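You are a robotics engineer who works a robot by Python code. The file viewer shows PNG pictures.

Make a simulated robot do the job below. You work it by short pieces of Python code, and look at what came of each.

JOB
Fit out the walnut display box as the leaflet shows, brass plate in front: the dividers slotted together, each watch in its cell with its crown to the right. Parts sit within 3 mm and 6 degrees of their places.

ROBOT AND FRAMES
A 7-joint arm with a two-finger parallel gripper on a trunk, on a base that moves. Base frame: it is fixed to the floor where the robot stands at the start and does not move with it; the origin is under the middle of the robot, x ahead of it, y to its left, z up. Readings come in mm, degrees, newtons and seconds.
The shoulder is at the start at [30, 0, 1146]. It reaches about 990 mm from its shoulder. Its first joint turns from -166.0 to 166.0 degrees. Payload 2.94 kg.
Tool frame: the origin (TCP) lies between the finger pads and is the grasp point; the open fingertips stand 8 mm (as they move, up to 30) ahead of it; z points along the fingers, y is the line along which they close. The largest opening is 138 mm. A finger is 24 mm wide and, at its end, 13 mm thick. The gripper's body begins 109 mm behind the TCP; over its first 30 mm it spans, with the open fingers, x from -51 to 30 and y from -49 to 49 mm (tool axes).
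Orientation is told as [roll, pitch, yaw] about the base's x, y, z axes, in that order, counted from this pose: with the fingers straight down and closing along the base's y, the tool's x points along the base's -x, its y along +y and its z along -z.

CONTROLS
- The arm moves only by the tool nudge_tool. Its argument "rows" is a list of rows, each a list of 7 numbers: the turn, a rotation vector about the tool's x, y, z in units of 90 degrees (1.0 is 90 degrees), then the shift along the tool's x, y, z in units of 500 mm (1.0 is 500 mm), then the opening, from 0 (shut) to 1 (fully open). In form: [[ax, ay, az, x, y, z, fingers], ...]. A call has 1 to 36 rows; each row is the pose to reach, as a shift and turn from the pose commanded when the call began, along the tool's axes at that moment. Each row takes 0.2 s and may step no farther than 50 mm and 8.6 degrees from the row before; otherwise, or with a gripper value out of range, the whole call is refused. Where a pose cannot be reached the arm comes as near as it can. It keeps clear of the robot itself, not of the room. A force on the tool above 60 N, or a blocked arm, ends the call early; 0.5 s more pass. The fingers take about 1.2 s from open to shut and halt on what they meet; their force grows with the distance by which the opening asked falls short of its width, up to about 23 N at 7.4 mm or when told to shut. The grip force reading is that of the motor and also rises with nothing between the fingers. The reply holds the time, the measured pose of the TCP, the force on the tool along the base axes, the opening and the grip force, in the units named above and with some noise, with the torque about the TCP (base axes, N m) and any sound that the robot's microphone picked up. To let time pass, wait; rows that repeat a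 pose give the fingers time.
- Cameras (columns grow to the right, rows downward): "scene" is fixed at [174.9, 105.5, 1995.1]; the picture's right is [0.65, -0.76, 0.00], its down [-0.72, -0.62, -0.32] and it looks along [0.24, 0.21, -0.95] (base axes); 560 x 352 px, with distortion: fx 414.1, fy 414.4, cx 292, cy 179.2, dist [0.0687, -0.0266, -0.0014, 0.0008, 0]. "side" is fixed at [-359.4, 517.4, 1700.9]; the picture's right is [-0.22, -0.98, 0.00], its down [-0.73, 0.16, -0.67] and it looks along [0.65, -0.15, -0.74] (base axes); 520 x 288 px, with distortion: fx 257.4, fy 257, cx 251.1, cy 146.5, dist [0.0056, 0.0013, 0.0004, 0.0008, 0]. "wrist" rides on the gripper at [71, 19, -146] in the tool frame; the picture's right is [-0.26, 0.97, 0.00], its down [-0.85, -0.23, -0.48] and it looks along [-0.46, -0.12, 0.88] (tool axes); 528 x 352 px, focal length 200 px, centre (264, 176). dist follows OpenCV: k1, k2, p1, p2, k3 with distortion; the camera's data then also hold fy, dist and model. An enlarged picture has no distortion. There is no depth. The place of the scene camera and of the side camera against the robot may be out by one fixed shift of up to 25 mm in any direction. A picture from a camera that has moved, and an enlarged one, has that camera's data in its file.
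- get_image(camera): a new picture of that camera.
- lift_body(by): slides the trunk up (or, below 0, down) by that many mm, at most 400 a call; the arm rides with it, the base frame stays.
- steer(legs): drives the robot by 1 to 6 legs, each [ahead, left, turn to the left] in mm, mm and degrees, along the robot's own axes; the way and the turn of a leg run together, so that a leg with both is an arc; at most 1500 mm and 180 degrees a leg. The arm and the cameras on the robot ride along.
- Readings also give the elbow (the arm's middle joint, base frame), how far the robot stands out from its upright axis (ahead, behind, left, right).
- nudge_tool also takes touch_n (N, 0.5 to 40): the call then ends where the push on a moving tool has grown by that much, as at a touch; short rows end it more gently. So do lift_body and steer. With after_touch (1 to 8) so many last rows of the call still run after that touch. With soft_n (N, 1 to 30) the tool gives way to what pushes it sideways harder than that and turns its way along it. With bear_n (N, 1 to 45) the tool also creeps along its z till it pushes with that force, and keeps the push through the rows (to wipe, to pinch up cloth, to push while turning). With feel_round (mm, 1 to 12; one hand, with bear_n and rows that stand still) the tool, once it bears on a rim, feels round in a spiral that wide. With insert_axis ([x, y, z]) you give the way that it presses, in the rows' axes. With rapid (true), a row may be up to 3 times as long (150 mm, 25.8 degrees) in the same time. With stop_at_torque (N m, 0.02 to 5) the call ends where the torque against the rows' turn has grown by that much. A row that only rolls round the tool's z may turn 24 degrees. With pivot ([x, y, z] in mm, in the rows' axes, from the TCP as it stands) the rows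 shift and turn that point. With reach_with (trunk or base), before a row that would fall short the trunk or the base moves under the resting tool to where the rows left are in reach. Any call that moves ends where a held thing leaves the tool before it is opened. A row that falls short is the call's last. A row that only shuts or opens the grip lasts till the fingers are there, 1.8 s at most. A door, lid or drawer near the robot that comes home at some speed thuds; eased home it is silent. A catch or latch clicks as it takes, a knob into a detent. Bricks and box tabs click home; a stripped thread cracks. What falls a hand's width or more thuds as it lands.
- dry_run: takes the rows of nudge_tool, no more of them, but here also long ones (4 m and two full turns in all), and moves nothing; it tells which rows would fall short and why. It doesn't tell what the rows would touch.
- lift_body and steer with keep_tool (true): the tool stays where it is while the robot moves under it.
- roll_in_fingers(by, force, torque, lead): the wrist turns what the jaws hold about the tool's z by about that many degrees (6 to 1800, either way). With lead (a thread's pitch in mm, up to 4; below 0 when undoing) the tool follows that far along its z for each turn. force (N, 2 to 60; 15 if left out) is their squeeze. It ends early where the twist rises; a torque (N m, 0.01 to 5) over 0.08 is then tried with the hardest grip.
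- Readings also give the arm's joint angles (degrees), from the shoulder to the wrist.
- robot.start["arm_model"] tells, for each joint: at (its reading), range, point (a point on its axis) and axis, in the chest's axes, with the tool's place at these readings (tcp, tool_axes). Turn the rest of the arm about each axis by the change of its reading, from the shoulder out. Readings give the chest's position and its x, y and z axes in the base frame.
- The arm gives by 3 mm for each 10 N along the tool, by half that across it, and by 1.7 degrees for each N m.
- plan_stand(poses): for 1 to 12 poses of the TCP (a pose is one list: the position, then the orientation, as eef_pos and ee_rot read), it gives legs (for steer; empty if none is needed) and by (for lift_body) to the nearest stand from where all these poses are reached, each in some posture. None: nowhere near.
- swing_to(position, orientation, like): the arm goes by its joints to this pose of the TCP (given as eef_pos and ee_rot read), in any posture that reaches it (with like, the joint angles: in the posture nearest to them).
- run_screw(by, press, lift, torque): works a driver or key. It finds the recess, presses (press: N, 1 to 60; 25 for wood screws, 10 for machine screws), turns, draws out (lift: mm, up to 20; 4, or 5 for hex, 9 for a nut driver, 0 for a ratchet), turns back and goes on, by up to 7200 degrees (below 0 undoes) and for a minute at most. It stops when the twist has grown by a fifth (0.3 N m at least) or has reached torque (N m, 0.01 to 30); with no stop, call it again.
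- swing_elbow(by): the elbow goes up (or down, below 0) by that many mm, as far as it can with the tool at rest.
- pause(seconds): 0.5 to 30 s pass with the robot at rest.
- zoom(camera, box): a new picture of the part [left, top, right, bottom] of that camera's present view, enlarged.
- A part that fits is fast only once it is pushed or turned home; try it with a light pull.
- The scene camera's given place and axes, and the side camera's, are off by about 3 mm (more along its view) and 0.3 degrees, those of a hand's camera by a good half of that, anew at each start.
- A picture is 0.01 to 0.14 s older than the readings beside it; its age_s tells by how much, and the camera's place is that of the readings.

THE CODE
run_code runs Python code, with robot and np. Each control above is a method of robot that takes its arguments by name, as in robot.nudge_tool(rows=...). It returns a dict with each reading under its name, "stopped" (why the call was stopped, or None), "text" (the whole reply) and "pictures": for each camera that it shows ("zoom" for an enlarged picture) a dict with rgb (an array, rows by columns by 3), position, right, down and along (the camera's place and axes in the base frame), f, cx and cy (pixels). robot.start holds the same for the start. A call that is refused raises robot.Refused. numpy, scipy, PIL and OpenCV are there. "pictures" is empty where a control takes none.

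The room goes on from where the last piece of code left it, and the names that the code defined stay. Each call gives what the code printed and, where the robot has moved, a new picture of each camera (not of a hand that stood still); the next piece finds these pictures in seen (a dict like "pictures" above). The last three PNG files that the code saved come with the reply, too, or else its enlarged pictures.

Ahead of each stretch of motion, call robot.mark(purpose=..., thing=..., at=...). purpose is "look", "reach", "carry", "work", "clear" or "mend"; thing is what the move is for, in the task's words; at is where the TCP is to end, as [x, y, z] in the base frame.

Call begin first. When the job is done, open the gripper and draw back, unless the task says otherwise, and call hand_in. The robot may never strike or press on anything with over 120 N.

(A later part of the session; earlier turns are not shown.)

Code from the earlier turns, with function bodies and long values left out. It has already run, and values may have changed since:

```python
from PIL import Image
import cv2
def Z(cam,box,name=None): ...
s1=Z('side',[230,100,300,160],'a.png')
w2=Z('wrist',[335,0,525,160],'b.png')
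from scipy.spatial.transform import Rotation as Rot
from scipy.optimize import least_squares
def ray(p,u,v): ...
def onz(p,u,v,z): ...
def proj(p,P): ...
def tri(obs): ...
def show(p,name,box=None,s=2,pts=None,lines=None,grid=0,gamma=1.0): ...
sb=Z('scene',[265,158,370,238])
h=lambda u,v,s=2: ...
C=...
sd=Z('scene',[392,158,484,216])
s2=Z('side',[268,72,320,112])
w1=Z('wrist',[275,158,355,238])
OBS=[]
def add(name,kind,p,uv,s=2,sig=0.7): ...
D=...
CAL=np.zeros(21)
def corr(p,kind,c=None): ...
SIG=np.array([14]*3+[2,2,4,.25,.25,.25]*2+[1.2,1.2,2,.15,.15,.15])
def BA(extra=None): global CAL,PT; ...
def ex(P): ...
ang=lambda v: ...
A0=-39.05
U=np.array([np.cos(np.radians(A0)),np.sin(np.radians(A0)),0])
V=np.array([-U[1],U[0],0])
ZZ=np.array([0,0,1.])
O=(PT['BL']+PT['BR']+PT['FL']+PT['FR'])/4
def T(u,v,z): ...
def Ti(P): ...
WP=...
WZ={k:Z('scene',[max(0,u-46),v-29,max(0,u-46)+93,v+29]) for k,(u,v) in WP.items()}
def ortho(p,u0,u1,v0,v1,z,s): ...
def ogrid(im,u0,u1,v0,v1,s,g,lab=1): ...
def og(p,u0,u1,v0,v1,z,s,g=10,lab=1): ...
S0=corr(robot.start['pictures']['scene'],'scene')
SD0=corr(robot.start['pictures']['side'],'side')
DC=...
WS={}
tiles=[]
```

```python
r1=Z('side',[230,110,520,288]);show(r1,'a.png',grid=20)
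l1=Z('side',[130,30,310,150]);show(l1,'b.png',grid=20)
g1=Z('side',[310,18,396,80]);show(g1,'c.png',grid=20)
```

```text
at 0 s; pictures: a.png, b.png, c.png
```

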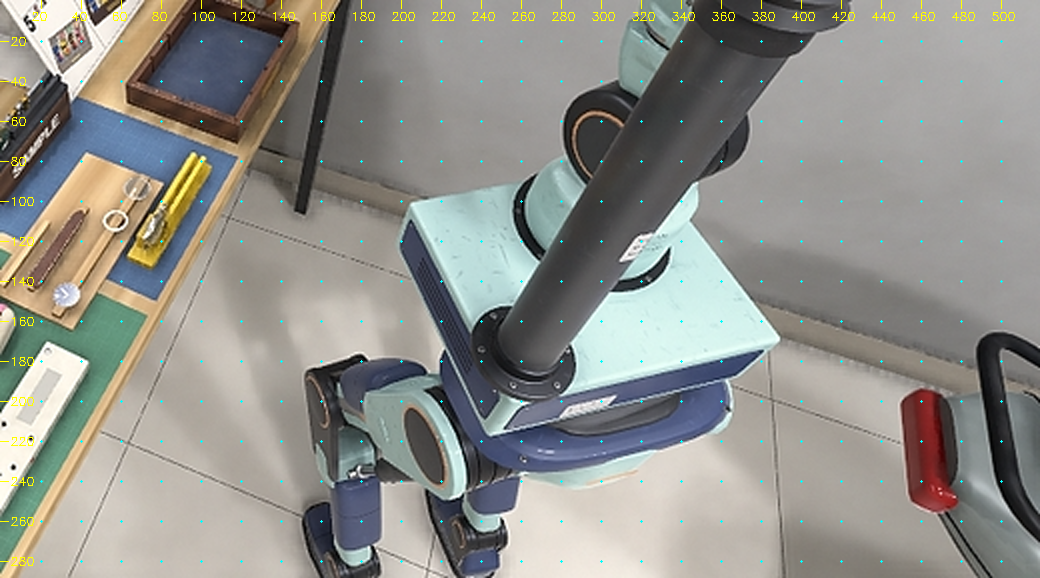

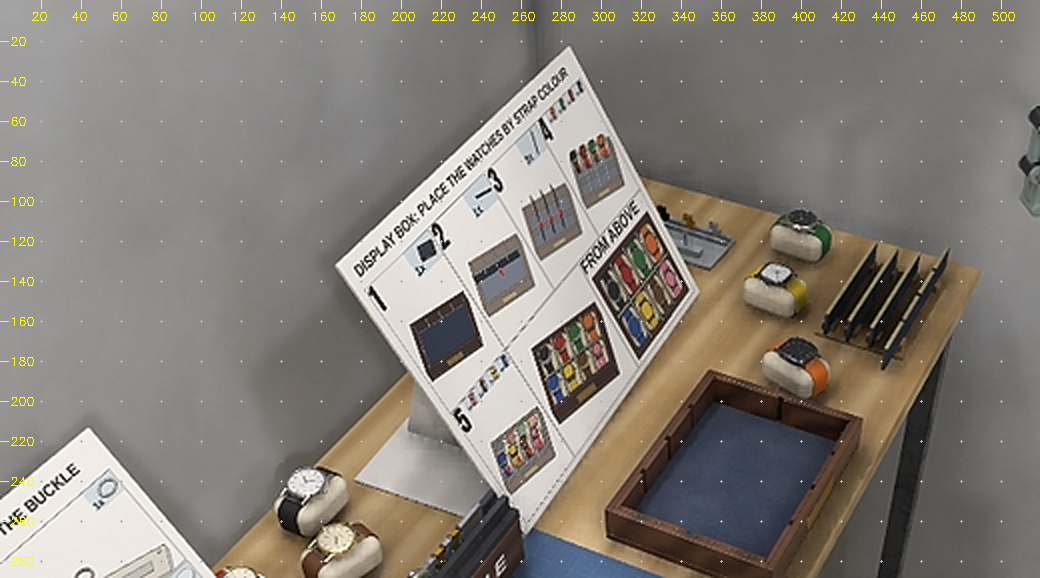

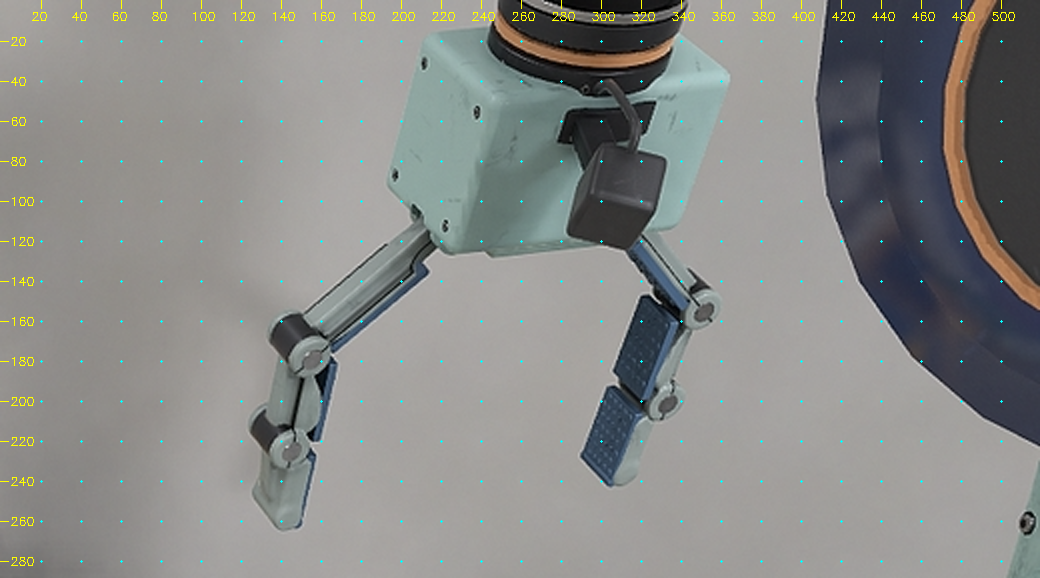

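```python
l2=Z('scene',[120,20,420,190]);show(l2,'a.png',grid=20)
Image.fromarray(og(corr(sb,'scene'),-120,120,-92,92,883.5,5)).save('b.png')
g2=Z('wrist',[60,100,500,320]);show(g2,'c.png',grid=20)
```

```text
at 0 s; pictures: a.png, b.png, c.png
```

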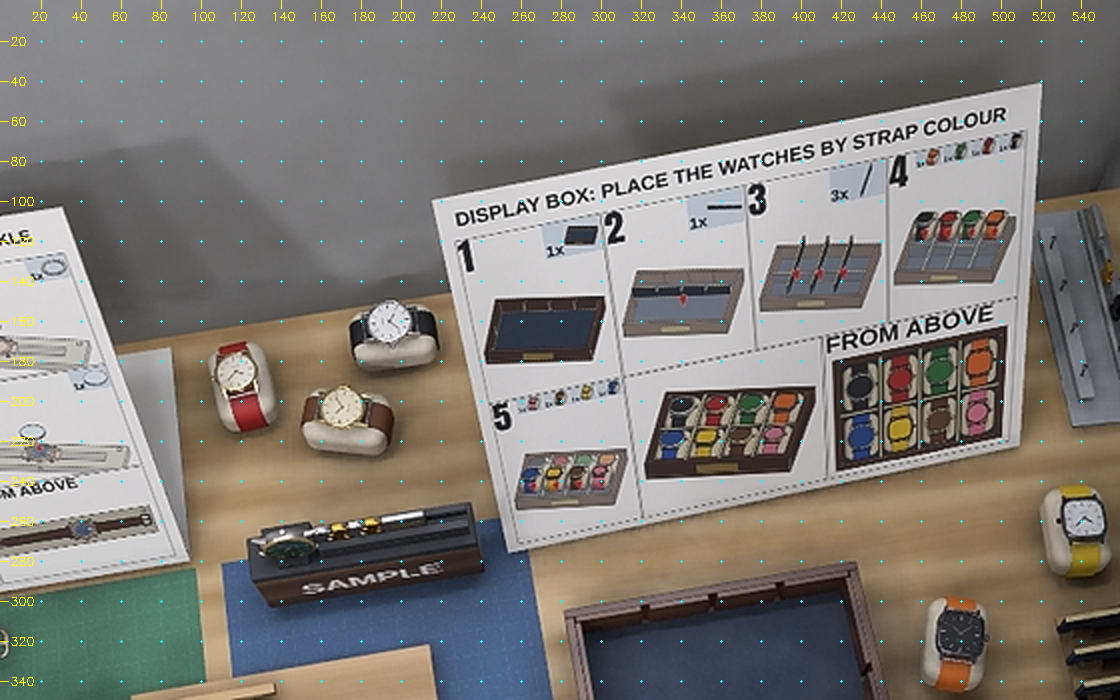

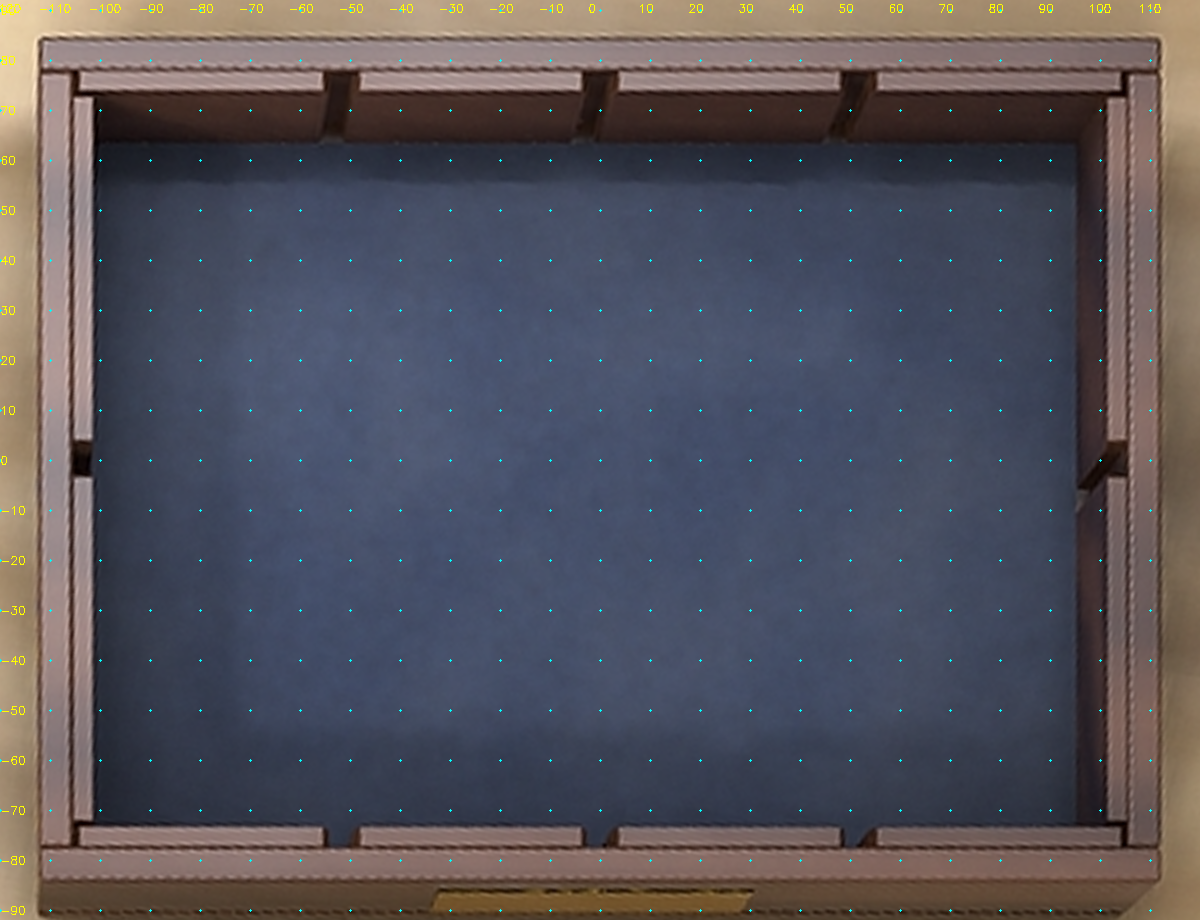

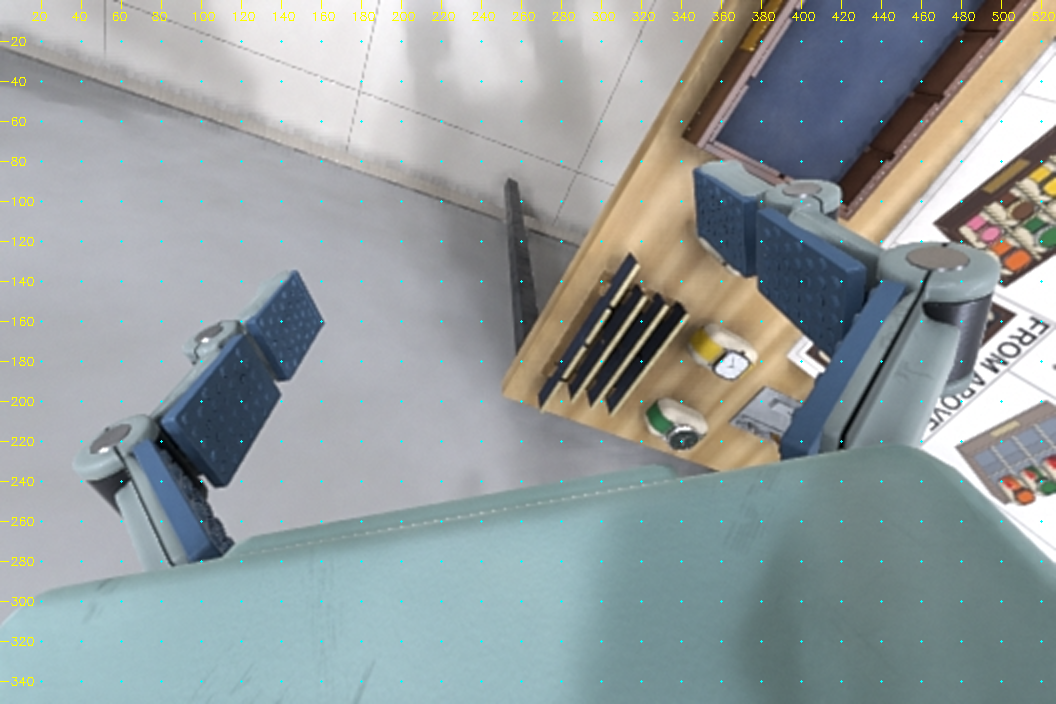

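```python
c1=corr(l1,'side');c2=corr(l2,'scene')
for n,a,b in (('leaf TL',(336,265),(432,200)),('leaf TR',(570,47),(1041,82)),('leaf BR',(699,290),(1018,446)),('leaf2 TR',(89,428),(63,207)),('sample TRback',(493,490),(470,504))):
    X,e=tri([(c1,*h(*a)),(c2,*h(*b))]);print(n,Ti(X),e)
print('leaf BL',Ti(onz(c2,*h(509,552),845)),'leaf2 BR',Ti(onz(c2,*h(189,562),845)))
print('foot',Ti(onz(c1,*h(355,481),847)))
cr=corr(r1,'side')
print('right wall',Ti(onz(cr,*h(400,195),0)),Ti(onz(cr,*h(880,370),0)),'table leg',Ti(onz(cr,*h(301,213),0)))
for z in (700,750,800,850):
    print(z,[onz(cr,*h(*q),z)[:2] for q in ((411,204),(779,339),(505,398))])
print('red thing',[Ti(onz(cr,*h(910,395),z)) for z in (100,400,700)])
cg=corr(g1,'side');cw=corr(g2,'wrist')
E=np.array(robot.start['eef_pos'])
for n,a,b in (('-y tip near',(611,486),(296,270)),('-y tip far',(581,455),(324,321)),('+y tip near',(301,526),(694,170))):
    X,e=tri([(cg,*h(*a)),(cw,*h(*b))]);print(n,X-E,e, onz(cw,*h(*b),E[2]-8)-E)
for n,a,b in (('-y j2',(668,403),(208,336)),('-y j1',(705,311),(111,437)),('+y j2',(291,452),(802,188)),('+y j1',(312,357),(938,258))):
    X,e=tri([(cg,*h(*a)),(cw,*h(*b))]);print(n,X-E,e)
# box floor
print('floor',Ti(tri([(corr(sb,'scene'),*h(802,103)),(corr(s1,'side'),*h(474,129))])[0]))
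def yawT(a): return (a+A0+180)%360-180
for name,ps in (('A',[(335,-66,900),(335,12,900),(400,100,910),(0,0,900),(78,38,950)]),('B',[(-210,347,910),(-335,325,910),(-668,50,910),(290,86,910)])):
    r=robot.plan_stand(poses=[list(T(*p))+[0,0,yawT(90)] for p in ps]);print(name,r['text'])
```

```text
leaf TL [-153.23  301.91 1106.89] [0.5, 0.5]
leaf TR [ 263.63  319.5  1107.75] [1.2, 1.2]
leaf BR [267.24 168.49 854.16] [0.8, 0.8]
leaf2 TR [-392.05  339.67 1106.22] [0.8, 0.8]
sample TRback [-167.47  165.61  921.43] [0.0, 0.0]
leaf BL [-146.37  153.47  845.  ] leaf2 BR [-394.68  189.59  845.  ]
foot [-156.24  340.24  847.  ]
right wall [ 596.72 -278.58    0.  ] [  598.04 -1332.92     0.  ] table leg [433.33 -74.32   0.  ]
700 [array([287.91,  11.32]), array([ -17.67, -365.92]), array([-12.53,  18.34])]
750 [array([256.09,  36.68]), array([ -34.13, -321.6 ]), array([-29.25,  43.35])]
800 [array([224.27,  62.04]), array([ -50.6 , -277.29]), array([-45.98,  68.35])]
850 [array([192.45,  87.4 ]), array([ -67.07, -232.97]), array([-62.7 ,  93.36])]
red thing [array([  481.89, -1323.14,   100.  ]), array([  241.21, -1135.03,   400.  ]), array([   0.52, -946.93,  700.  ])]
-y tip near [-13.72 -69.35  -4.86] [0.1, 0.1] [-12.6  -71.29  -8.  ]
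-y tip far [  7.81 -67.03  -2.61] [0.7, 0.7] [ 10.35 -70.71  -8.  ]
+y tip near [-13.03  69.8   -5.27] [0.2, 0.2] [-12.18  70.57  -8.  ]
-y j2 [-14.65 -81.74  32.4 ] [0.6, 0.6]
-y j1 [-16.48 -81.05  73.  ] [0.1, 0.1]
+y j2 [-14.67  83.39  30.94] [0.5, 0.5]
+y j1 [-14.31  84.26  71.46] [0.6, 0.6]
floor [102.14  73.66 851.8 ]
A legs: [[300.0, 0.0, 0.0]]
by: 0.0
B legs: [[225.0, 150.0, 0.0], [0.0, 0.0, 60.0]]
by: 0.0
at 0 s; pictures: scene, wrist, side
```

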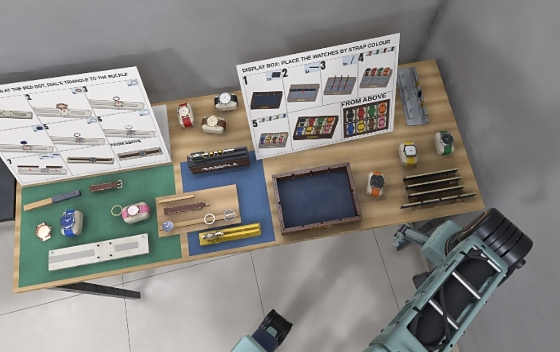

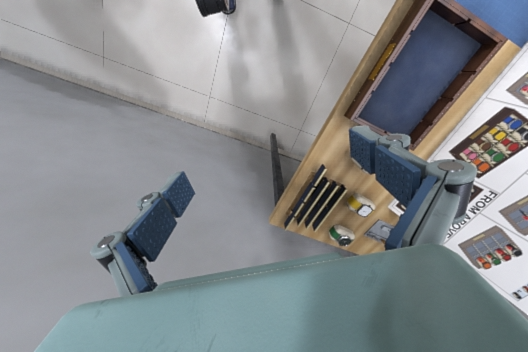

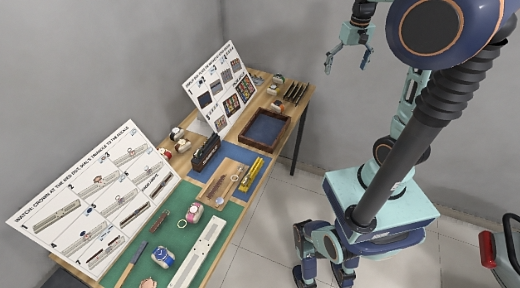

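```python
for i in range(4):
    r=robot.get_image(camera='wrist');p=r['pictures']['wrist'];print(r.get('t'),r.get('eef_pos'),r.get('ee_rot'),p['position'],p['along'].tolist())
print(r['text'])
o,d=ray(c1,*h(537,40));o=Ti(o);d=np.array([d@U,d@V,d[2]]);print('wall corner',o+d*(605-o[0])/d[0])
CR={'orange':(195,7.2),'yellow':(272.5,89.5),'green':(424,100.8),'red':(-354,325.4),'black':(-210.4,329),'brown':(-250.2,301),'blue':(-649,50),'pink':(-501.5,68.3)}
YW={'orange':-18,'yellow':173.5,'green':-4.5,'red':185.5,'black':-91,'brown':74.5,'blue':-5,'pink':95}
W={}
def orthoW(p,c,yaw,z,half=40,s=6):
    a=np.radians(yaw);n=int(2*half*s)
    xx,yy=np.meshgrid(-half+(np.arange(n)+.5)/s,half-(np.arange(n)+.5)/s)
    uu=c[0]+xx*np.cos(a)-yy*np.sin(a);vv=c[1]+xx*np.sin(a)+yy*np.cos(a)
    q=proj(p,O+uu.reshape(-1,1)*U+vv.reshape(-1,1)*V+z*ZZ).reshape(n,n,2).astype(np.float32)
    im=cv2.remap(p['rgb'],q[...,0],q[...,1],cv2.INTER_CUBIC)
    for t in range(-half,half+1,2):
        X=int((t+half)*s);col=(255,0,0) if t%10 else (0,255,255)
        cv2.circle(im,(X,n//2),1,col,-1);cv2.circle(im,(n//2,X),1,col,-1)
    return im
tiles=[]
for k,(u,v) in DC.items():
    o=S0['position'];P=T(u,v,882);c=Ti(o+(P-o)*(890-o[2])/(882-o[2]));W[k]=[c[0],c[1],YW[k]];print(k,np.array(W[k]))
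    tiles.append(orthoW(corr(WZ[k],'scene'),c,YW[k],890,30,8))
Image.fromarray(np.vstack([np.hstack(tiles[:2]),np.hstack(tiles[2:4])])).save('b.png')
Image.fromarray(np.vstack([np.hstack(tiles[4:6]),np.hstack(tiles[6:8])])).save('c.png')
Image.fromarray(og(corr(sd,'scene'),220,450,-85,25,878.6,5)).save('a.png')
```

```text
None None None [ 375.9  -17.1 1299.7] [0.459, -0.1244, -0.8797]
None None None [ 375.9  -17.1 1299.7] [0.459, -0.1244, -0.8797]
None None None [ 375.9  -17.1 1299.7] [0.459, -0.1244, -0.8797]
None None None [ 375.9  -17.1 1299.7] [0.459, -0.1244, -0.8797]
taken
wall corner [605.   576.26 917.11]
orange [174.44  11.89 -18.  ]
yellow [289.3   85.45 173.5 ]
green [400.19  99.85  -4.5 ]
red [-333.86  323.82  185.5 ]
black [-209.56  346.85  -91.  ]
brown [-255.13  278.35   74.5 ]
blue [-667.72   50.01   -5.  ]
pink [-497.26   48.42   95.  ]
at 0 s; pictures: b.png, c.png, a.png
```

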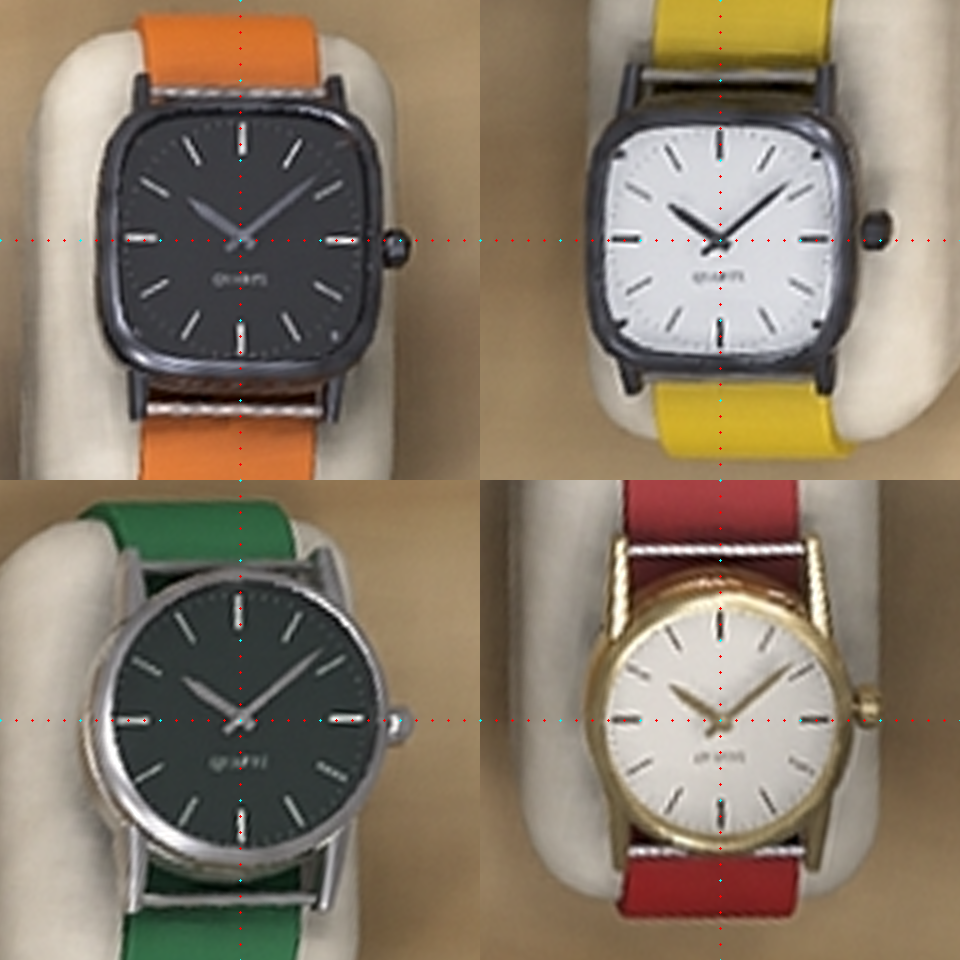

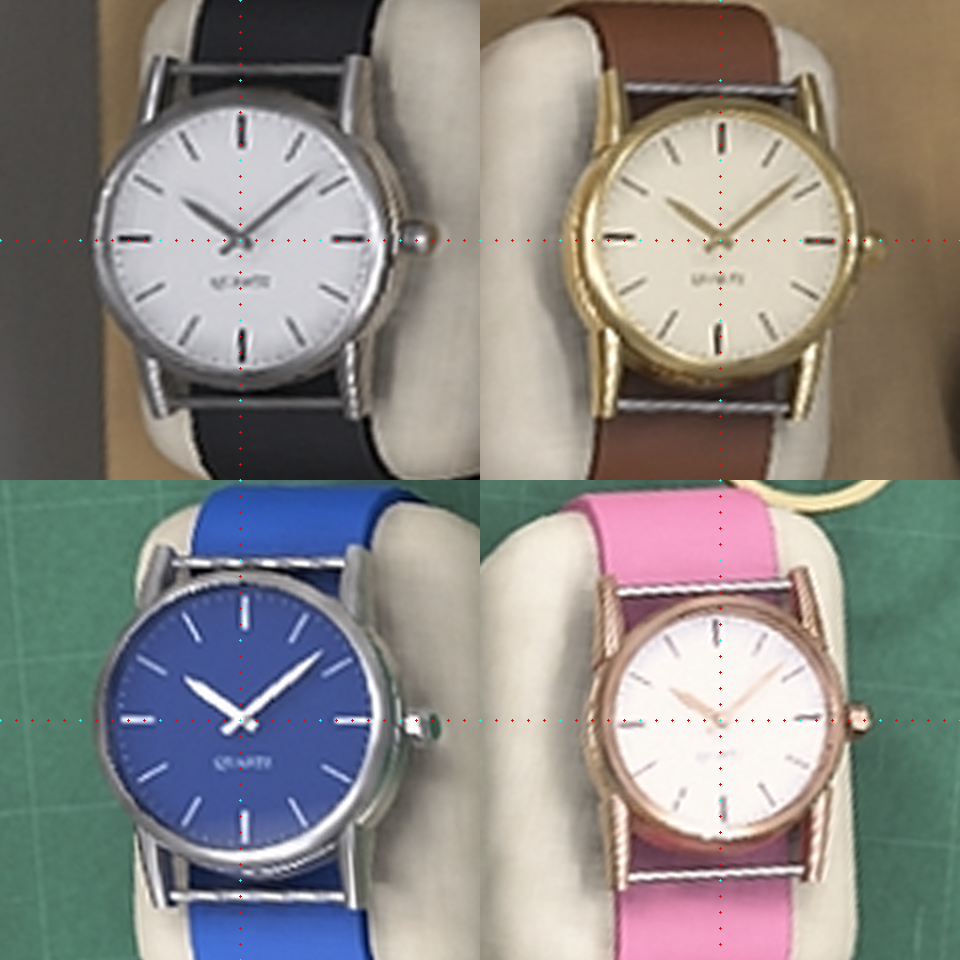

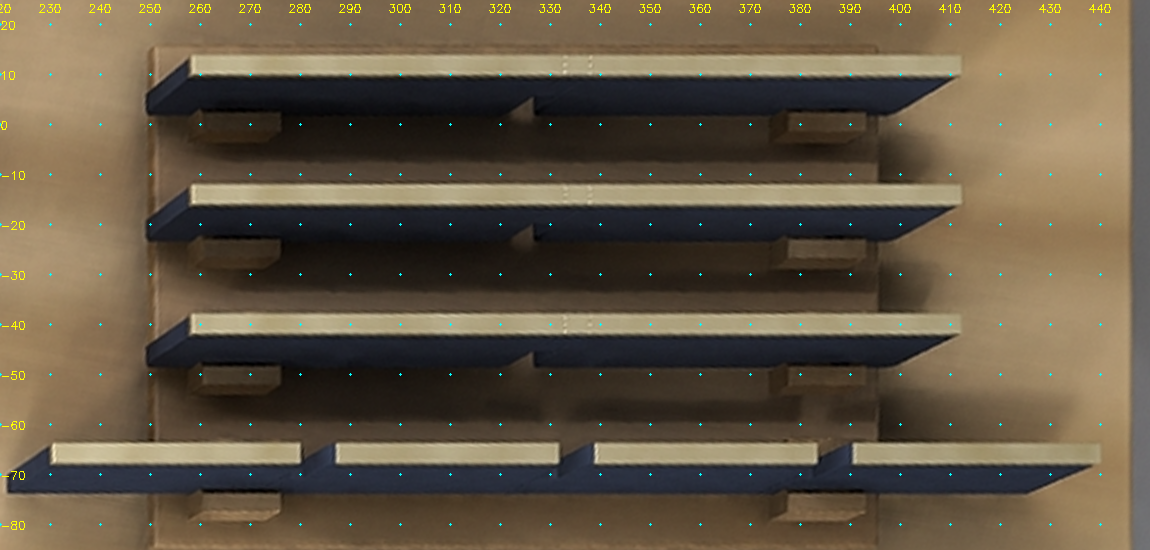

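```python
W['green'][2]=-4;W['brown'][2]=73.5;W['pink'][2]=97
def leg(cur,tgt_xy,tgt_h):
    th=np.radians(tgt_h-cur[2]);a=np.radians(cur[2])
    d=np.array([[np.cos(a),np.sin(a)],[-np.sin(a),np.cos(a)]])@(np.array(tgt_xy[:2])-cur[:2])
    M=np.eye(2) if abs(th)<1e-6 else np.array([[np.sin(th),-(1-np.cos(th))],[1-np.cos(th),np.sin(th)]])/th
    x=np.linalg.solve(M,d);return [float(x[0]),float(x[1]),float(tgt_h-cur[2])]
tg=T(40,-420,0);L=leg(np.array([0,0,0.]),tg,15);print(tg,L)
e=tg+Rot.from_euler('z',15,degrees=True).apply(E)
robot.mark(purpose='reach',thing='long divider',at=[float(x) for x in e])
r=robot.steer(legs=[L]);print(r['text'])
for k,v in r['pictures'].items(): print(k,{a:b for a,b in v.items() if a!='rgb'})
print(Ti(r['eef_pos']))
```

```text
[244.18 -87.12   0.  ] [231.37588474002257, -118.58557745768239, 15.0]
t: 2.1
eef_pos: [687.8, -6.2, 1153.4]
ee_rot: [0.0, 0.1, 14.9]
force: [0.2, -0.1, 0.7]
torque: [0.02, 0.02, 0.02]
gripper_width: 137.9
grasp_force: 0.0
joint angles: [-11.4, 6.7, -17.7, 101.4, 2.1, 72.2, -6.8]
elbow: [350.6, -56.1, 1498.1]
trunk travel left (down, up): [-366.0, 88.0]
robot x, y, heading: [245.8, -85.4, 14.9]
stands out: [498.0, 283.0, 290.0, 283.0]
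chest position: [248.1, -87.3, 1146.0]
chest axes: [[0.9661, 0.2581, -0.0001], [-0.2581, 0.9661, 0.0001], [0.0001, 0.0, 1.0]]
[ 333.54  -77.67 1153.4 ]
at 2 s; pictures: scene, wrist, side
```

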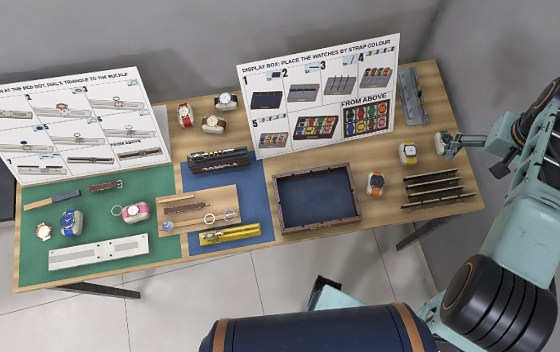

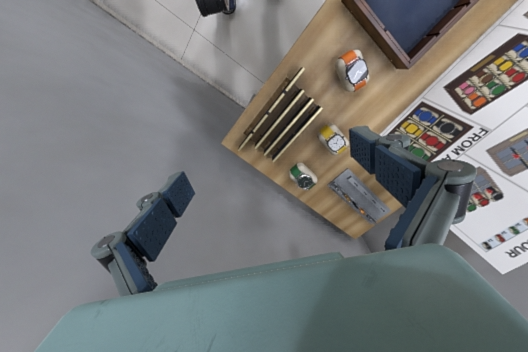

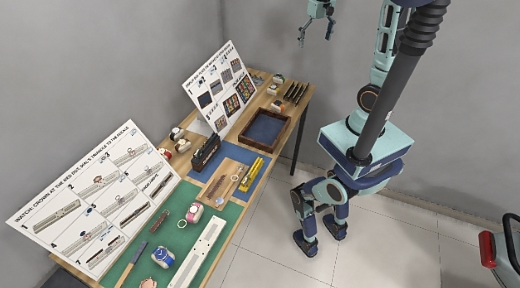

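```python
ca,sa=np.cos(np.radians(15)),np.sin(np.radians(15));sp=0.4755;cp=np.sqrt(1-sp*sp)
MC=np.array([[-sa,ca,0],[-cp*ca,-cp*sa,-sp],[-sp*ca,-sp*sa,cp]]).T
PC=np.array([71.,19,-146])
R0=np.diag([-1.,1,-1])
def tcp_from(p):
    M=np.array([p['right'],p['down'],p['along']],float).T;Uu,_,Vt=np.linalg.svd(M);R=Uu@Vt@MC.T
    return np.array(p['position'])-R@PC,R
def rpy(R): return Rot.from_matrix(R@R0).as_euler('xyz',degrees=True)
RT=np.array([U,V,ZZ]).T
def rpyT(R): return rpy(RT.T@R)
def now(pr=True):
    p=robot.get_image(camera='wrist')['pictures']['wrist'];P,R=tcp_from(p)
    if pr: print('tcp T',Ti(P),'rpyT',rpyT(R))
    return P,R
P,R=tcp_from(robot.start['pictures']['wrist']);print(P,rpy(R))
P,R=now();print(P,rpy(R))
w3=Z('wrist',[215,45,385,195]);print(w3['position'],seen['wrist']['position'])
show(corr(w3,'wrist'),'a.png',pts=[PT[k] for k in D]+[T(*W[k][:2],890) for k in ('orange','yellow','green')])
w3b=Z('wrist',[230,62,335,165])
Image.fromarray(og(corr(w3b,'wrist'),220,450,-85,25,878.6,5)).save('b.png')
```

```text
[ 446.85  -36.31 1153.7 ] [-0.04  0.01 -0.08]
tcp T [ 334.09  -75.96 1152.91] rpyT [ 0.04 -0.02 53.86]
[ 689.31   -5.22 1152.91] [ 0.04 -0.02 14.81]
[ 615.8   -5.1 1298.9] [ 615.8   -5.1 1298.9]
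at 2 s; pictures: a.png, b.png
```

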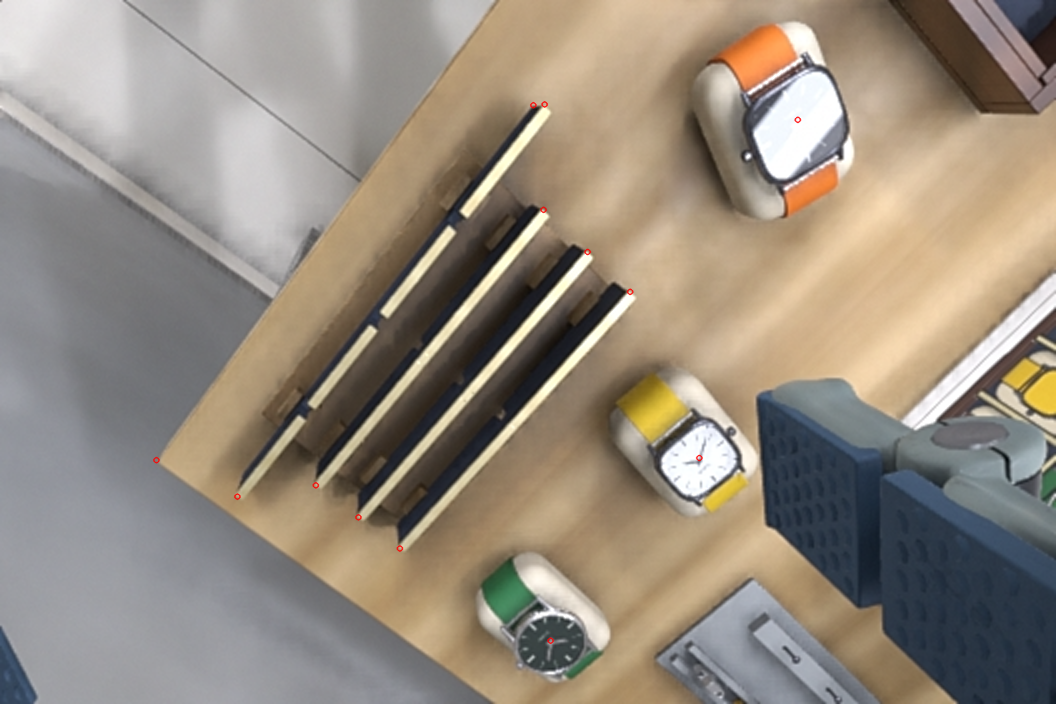

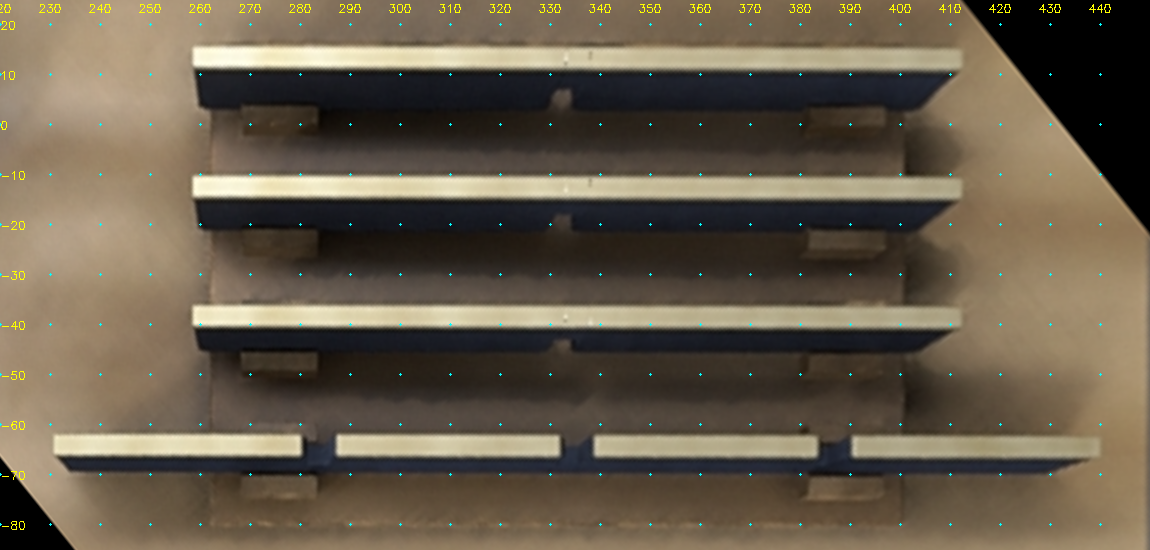

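```python
from scipy.ndimage import gaussian_filter1d
def Rof(q):  # q=[u,v,z,psi,roll,pitch]; roll,pitch about the hand's own level axes
    return RT@Rot.from_euler('xyz',[q[4],q[5],q[3]],degrees=True).as_matrix()@R0
def sync(psi_near=None):
    global Q
    P,R=now(False);e=rpyT(R);ps=Q[3] if psi_near is None else psi_near
    Q=np.r_[Ti(P),ps+(e[2]-ps+180)%360-180,e[0],e[1]]
Q=np.zeros(6);sync(54);Q[4:]=0;G=138.
def mkrows(qs,gs):
    P0=T(*Q[:3]);Rc=Rof(Q);rows=[]
    for q,g in zip(qs,gs):
        rv=Rot.from_matrix(Rc.T@Rof(q)).as_rotvec()/(np.pi/2)
        rows.append([float(x) for x in np.r_[rv,Rc.T@(T(*q[:3])-P0)/500,np.clip(g/138,0,1)]])
    return rows
def full(w): return np.r_[np.array(w,float),np.zeros(6-len(w))]
def plan(wps,step=42,rstep=8.0,blend=25,acc=2.0):
    pts=[Q.copy()]+[full(w) for w in wps]
    cost=lambda d:max(np.linalg.norm(d[:3])/step,np.linalg.norm(d[3:])/rstep,1e-9)
    dense=[pts[0]]
    for i in range(1,len(pts)-1):
        a,b,c=pts[i-1:i+2];la=np.linalg.norm((b-a)[:3]);lc=np.linalg.norm((c-b)[:3])
        p=b+(a-b)*min(.5,blend/max(la,1e-6));n=b+(c-b)*min(.5,blend/max(lc,1e-6))
        for t in np.linspace(0,1,12): dense.append((1-t)**2*p+2*t*(1-t)*b+t*t*n)
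    dense.append(pts[-1]);dense=np.array(dense)
    s=np.r_[0,np.cumsum([cost(d) for d in np.diff(dense,axis=0)])]
    n=1
    while True:
        v=np.minimum(1,np.minimum(np.arange(n)+.7,np.arange(n)[::-1]+.5)/acc)
        if v.sum()>=s[-1]: break
        n+=1
    ss=np.cumsum(v)/v.sum()*s[-1]
    return np.stack([np.interp(ss,s,dense[:,j]) for j in range(6)],1)
LOG=[]
def report(r):
    P,R=tcp_from(r['pictures']['wrist']) if 'wrist' in r['pictures'] else now(False)
    F=np.array(r['force']);Tq=np.array(r['torque'])
    LOG.append((Q.copy(),Ti(P),Ti(r['eef_pos']),r['text']))
    print('t',r['t'],'stop:',r['stopped'],'| cmd',Q,'| cam',Ti(P),rpyT(R),'| eef',Ti(r['eef_pos']))
    print('   F',RT.T@F,'Tq',RT.T@Tq,'w',r['gripper_width'],'gf',r['grasp_force'],'J',r['joint angles'],'chest z',r['chest position'][2])
    ex=[k for k in r if k not in robot.start]
    if ex: print('   ',{k:r[k] for k in ex})
def run(qs,gs,**kw):
    global Q,G,last
    qs=list(qs);gs=list(gs)
    while qs:
        n=len(qs) if len(qs)<=36 else (len(qs)+1)//2 if len(qs)<=72 else 36
        r=last=robot.nudge_tool(rows=mkrows(qs[:n],gs[:n]),**kw)
        Q=np.array(qs[n-1]);G=gs[n-1];qs=qs[n:];gs=gs[n:]
        if r['stopped']: sync();report(r);print(r['text'].split('\n')[0]);return r
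        report(r)
    return r
def go(wps,g=None,gspan=(0,1),hold=0,dry=False,step=42,rstep=8.0,blend=25,**kw):
    qs=plan(wps,step,rstep,blend);n=len(qs);g=G if g is None else g
    gs=G+(g-G)*np.clip(((np.arange(n)+1)/n-gspan[0])/(gspan[1]-gspan[0]),0,1)
    qs=list(qs)+[qs[-1]]*hold;gs=list(gs)+[g]*hold
    if dry: print(n,robot.dry_run(rows=mkrows(qs,gs)[:36])['text']);return
    return run(qs,gs,**kw)
def grip(g,n=2): return run([Q.copy()]*n,[g]*n)
def mark(p,t,q): robot.mark(purpose=p,thing=t,at=[round(float(x),1) for x in T(*q[:3])])
def wz(P,half=44,cam='wrist'):
    p=robot.get_image(camera=cam)['pictures'][cam];q=proj(corr(p,cam),P)[0];H,Wd=p['rgb'].shape[:2]
    hh=half*H/Wd;x=np.clip(q[0],half,Wd-half);y=np.clip(q[1],hh,H-hh)
    return Z(cam,[int(x-half),int(y-hh),int(x+half),int(y+hh)])
go([(335.4,-65,930,0)],g=14,gspan=(0,.8),dry=True)
mark('reach','long divider',(335.4,-65,893))
go([(335.4,-65,930,0)],g=14,gspan=(0,.8))
w4=Z('wrist',[100,0,430,290]);show(corr(w4,'wrist'),'a.png',pts=[PT[k] for k in D])
s4=wz(T(335,-65,920),44,'side');show(corr(s4,'side'),'b.png',pts=[T(335.4-12,-65+sg*7,z) for sg in(-1,1) for z in (900,905,910)])
c4=wz(T(335,-65,900),47,'scene');show(corr(c4,'scene'),'c.png',pts=[T(335.4-12,-65+sg*7,z) for sg in(-1,1) for z in (900,)])
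```

```text
9 every row is in reach
t 4.4 stop: None | cmd [335.4 -65.  930.    0.    0.    0. ] | cam [336.67 -67.39 928.19] [ 0.09 -0.33 -0.05] | eef [335.87 -67.54 928.4 ]
   F [-0.06  0.08 -0.8 ] Tq [-0.    0.02 -0.02] w 13.6 gf 0.0 J [-13.5, 26.6, -20.8, 117.2, 14.5, 38.5, 37.2] chest z 1146.0
    {"joints allow a turn about the tool's z of": [180.0, -270.0]}
at 4 s; pictures: scene, wrist, side, a.png, b.png, c.png
```

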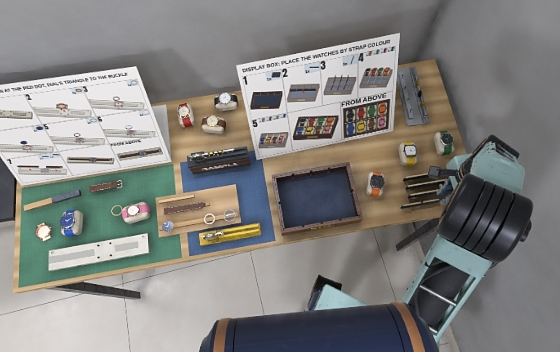

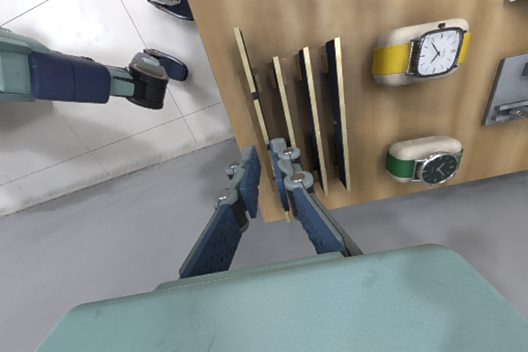

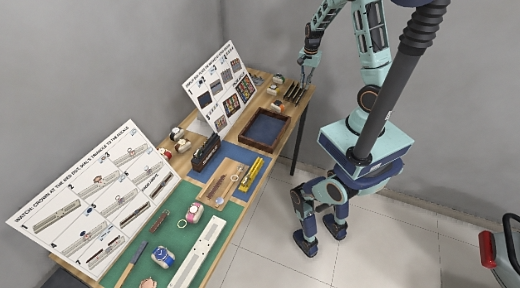

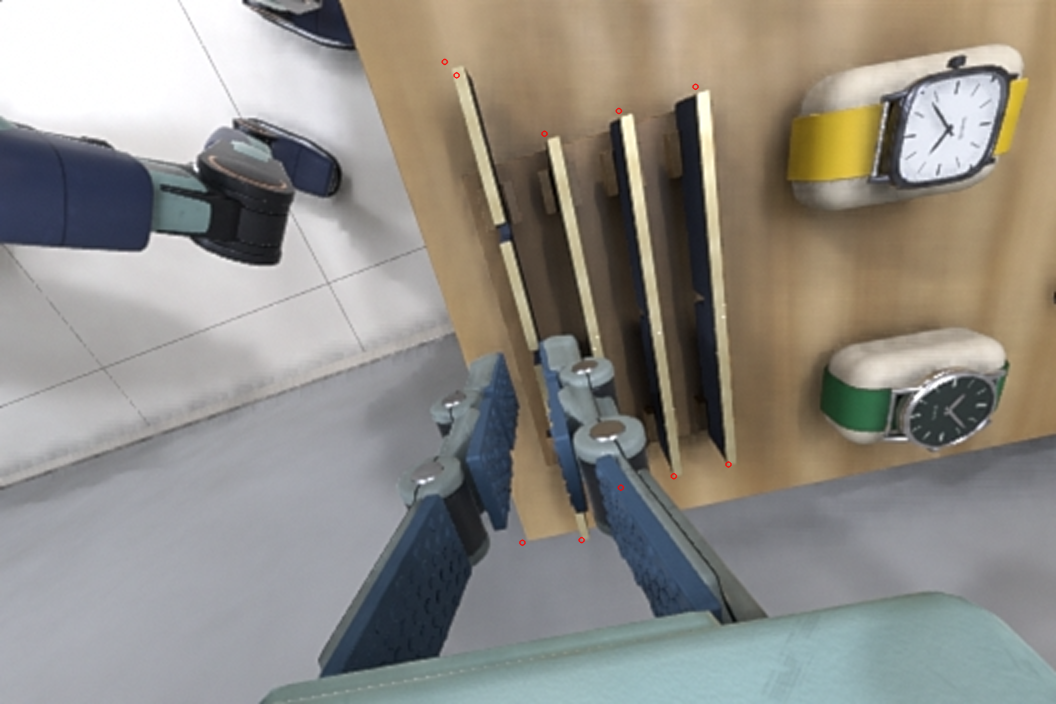

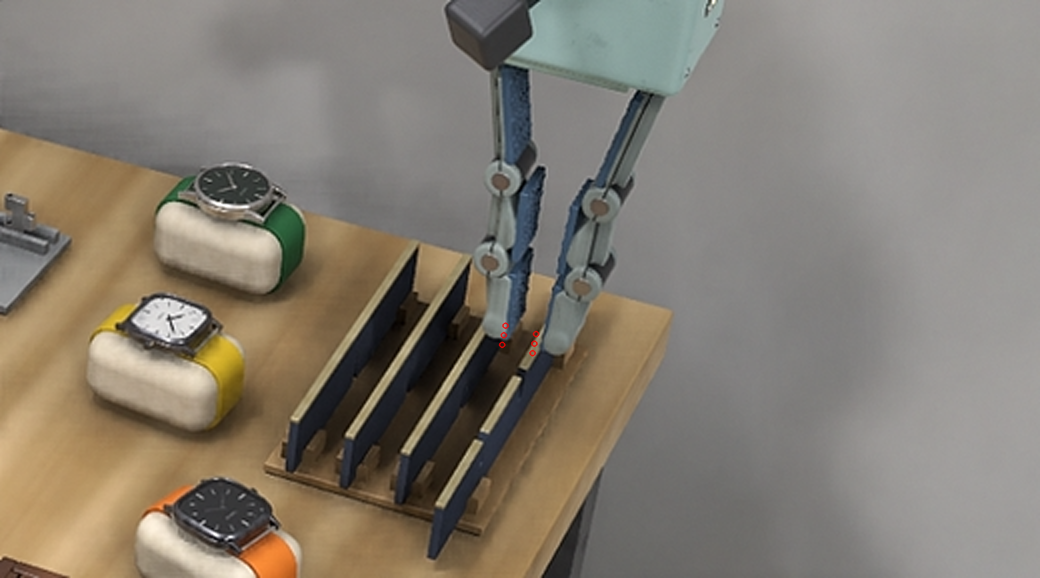

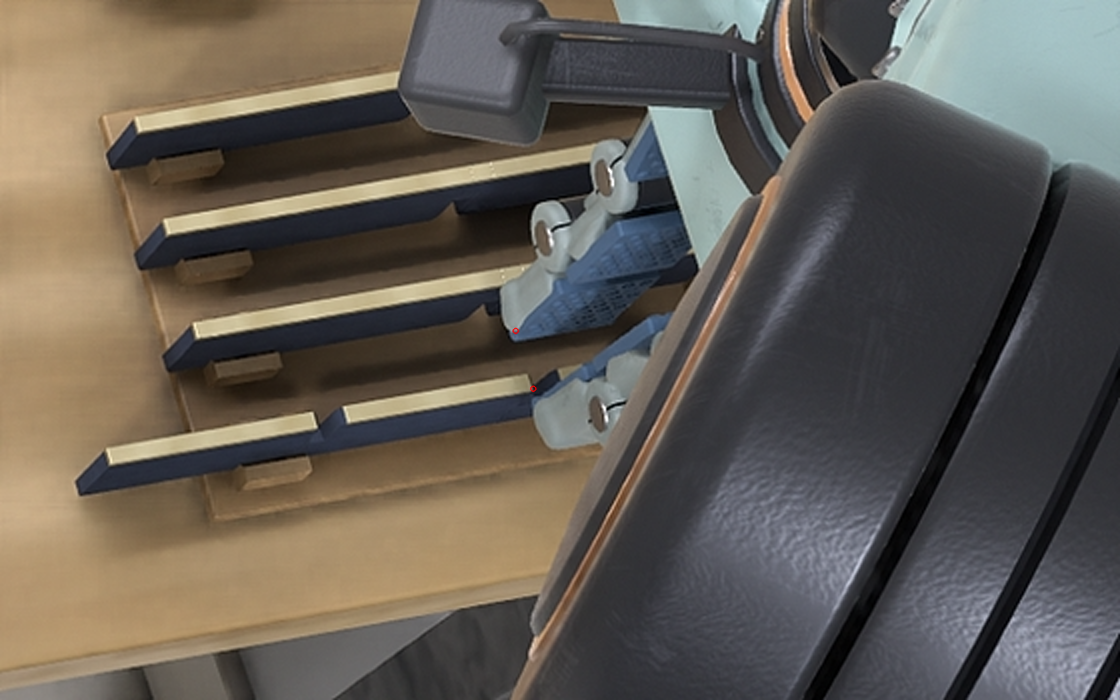

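```python
cs,cc=corr(s4,'side'),corr(c4,'scene')
FP={'+j2':((544,237),(490,263),(587,367)),'-j2':((599,413),(581,288),(453,398)),'+j1':((604,178),(501,182),(607,430)),'+tip':((517,341),(508,343),(539,345)),'-tip':((534,400),(541,349),(500,353))}
FX={}
for k,(a,b,c) in FP.items():
    X,e=tri([(cc,*h(*a)),(cs,*h(*b))]);FX[k]=X;print(k,Ti(X),e)
def moved(p,x):
    q=dict(p);M=np.array([p['right'],p['down'],p['along']]).T
    q['position']=p['position']+RT@x[:3];q['right'],q['down'],q['along']=(Rot.from_rotvec(RT@np.radians(x[3:6])).as_matrix()@M).T;return q
def pnp(p,Xs,uvs,sig=.5):
    s=least_squares(lambda x:np.r_[np.ravel(proj(moved(p,x),Xs)-uvs)/sig,x/np.array([3,3,3,.25,.25,.25])],np.zeros(6))
    print('pnp',s.x,'res px',s.fun[:-6]*sig);return moved(p,s.x)
cw=corr(w4,'wrist')
Xs=[PT[k] for k in('Ll','Lr','S1l','S2l','S2r','S3l','S3r','TFR')]+[T(*W[k][:2],890) for k in('yellow','green')]+[FX[k] for k in('+j2','-j2','+j1')]
uv=[(458,68),(586,540),(554,139),(627,115),(678,474),(703,92),(732,462),(527,541),(949,127),(953,410)]+[FP[k][2] for k in('+j2','-j2','+j1')]
cw2=pnp(cw,Xs,np.array([h(*q) for q in uv]))
for k,(a,b,c) in FP.items():
    X,e=tri([(cc,*h(*a)),(cs,*h(*b)),(cw2,*h(*c))]);print(k,Ti(X),e)
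Image.fromarray(og(cw2,220,450,-85,25,878.6,5)).save('a.png')
w4b=Z('wrist',[215,125,325,200]);show(w4b,'b.png',grid=20)
w4c=Z('wrist',[360,5,490,100]);show(w4c,'c.png',grid=20)
```

```text
+j2 [318.85 -47.85 941.56] [0.1, 0.1]
-j2 [319.29 -88.72 940.96] [0.1, 0.1]
+j1 [318.63 -46.98 981.19] [0.0, 0.0]
+tip [322.06 -61.02 902.46] [0.0, 0.0]
-tip [320.88 -75.94 904.87] [0.2, 0.2]
pnp [-1.36 -2.17  2.91 -0.26  0.21  0.04] res px [-0.72 -0.2   0.46 -0.77 -0.18 -0.59 -0.06  0.31  0.34  0.68 -0.27 -0.04  0.48  0.94  0.33  0.06  0.83 -0.02 -1.46  0.19 -0.89 -0.36  1.13  0.57
  0.14 -0.33]
+j2 [319.22 -47.62 941.22] [0.2, 0.3, 0.3]
-j2 [318.72 -88.94 941.51] [0.3, 0.2, 0.3]
+j1 [318.68 -47.01 981.2 ] [0.1, 0.0, 0.1]
+tip [321.81 -61.4  902.92] [0.2, 0.4, 0.6]
-tip [320.44 -76.21 905.39] [0.4, 0.2, 0.3]
at 4 s; pictures: a.png, b.png, c.png
```

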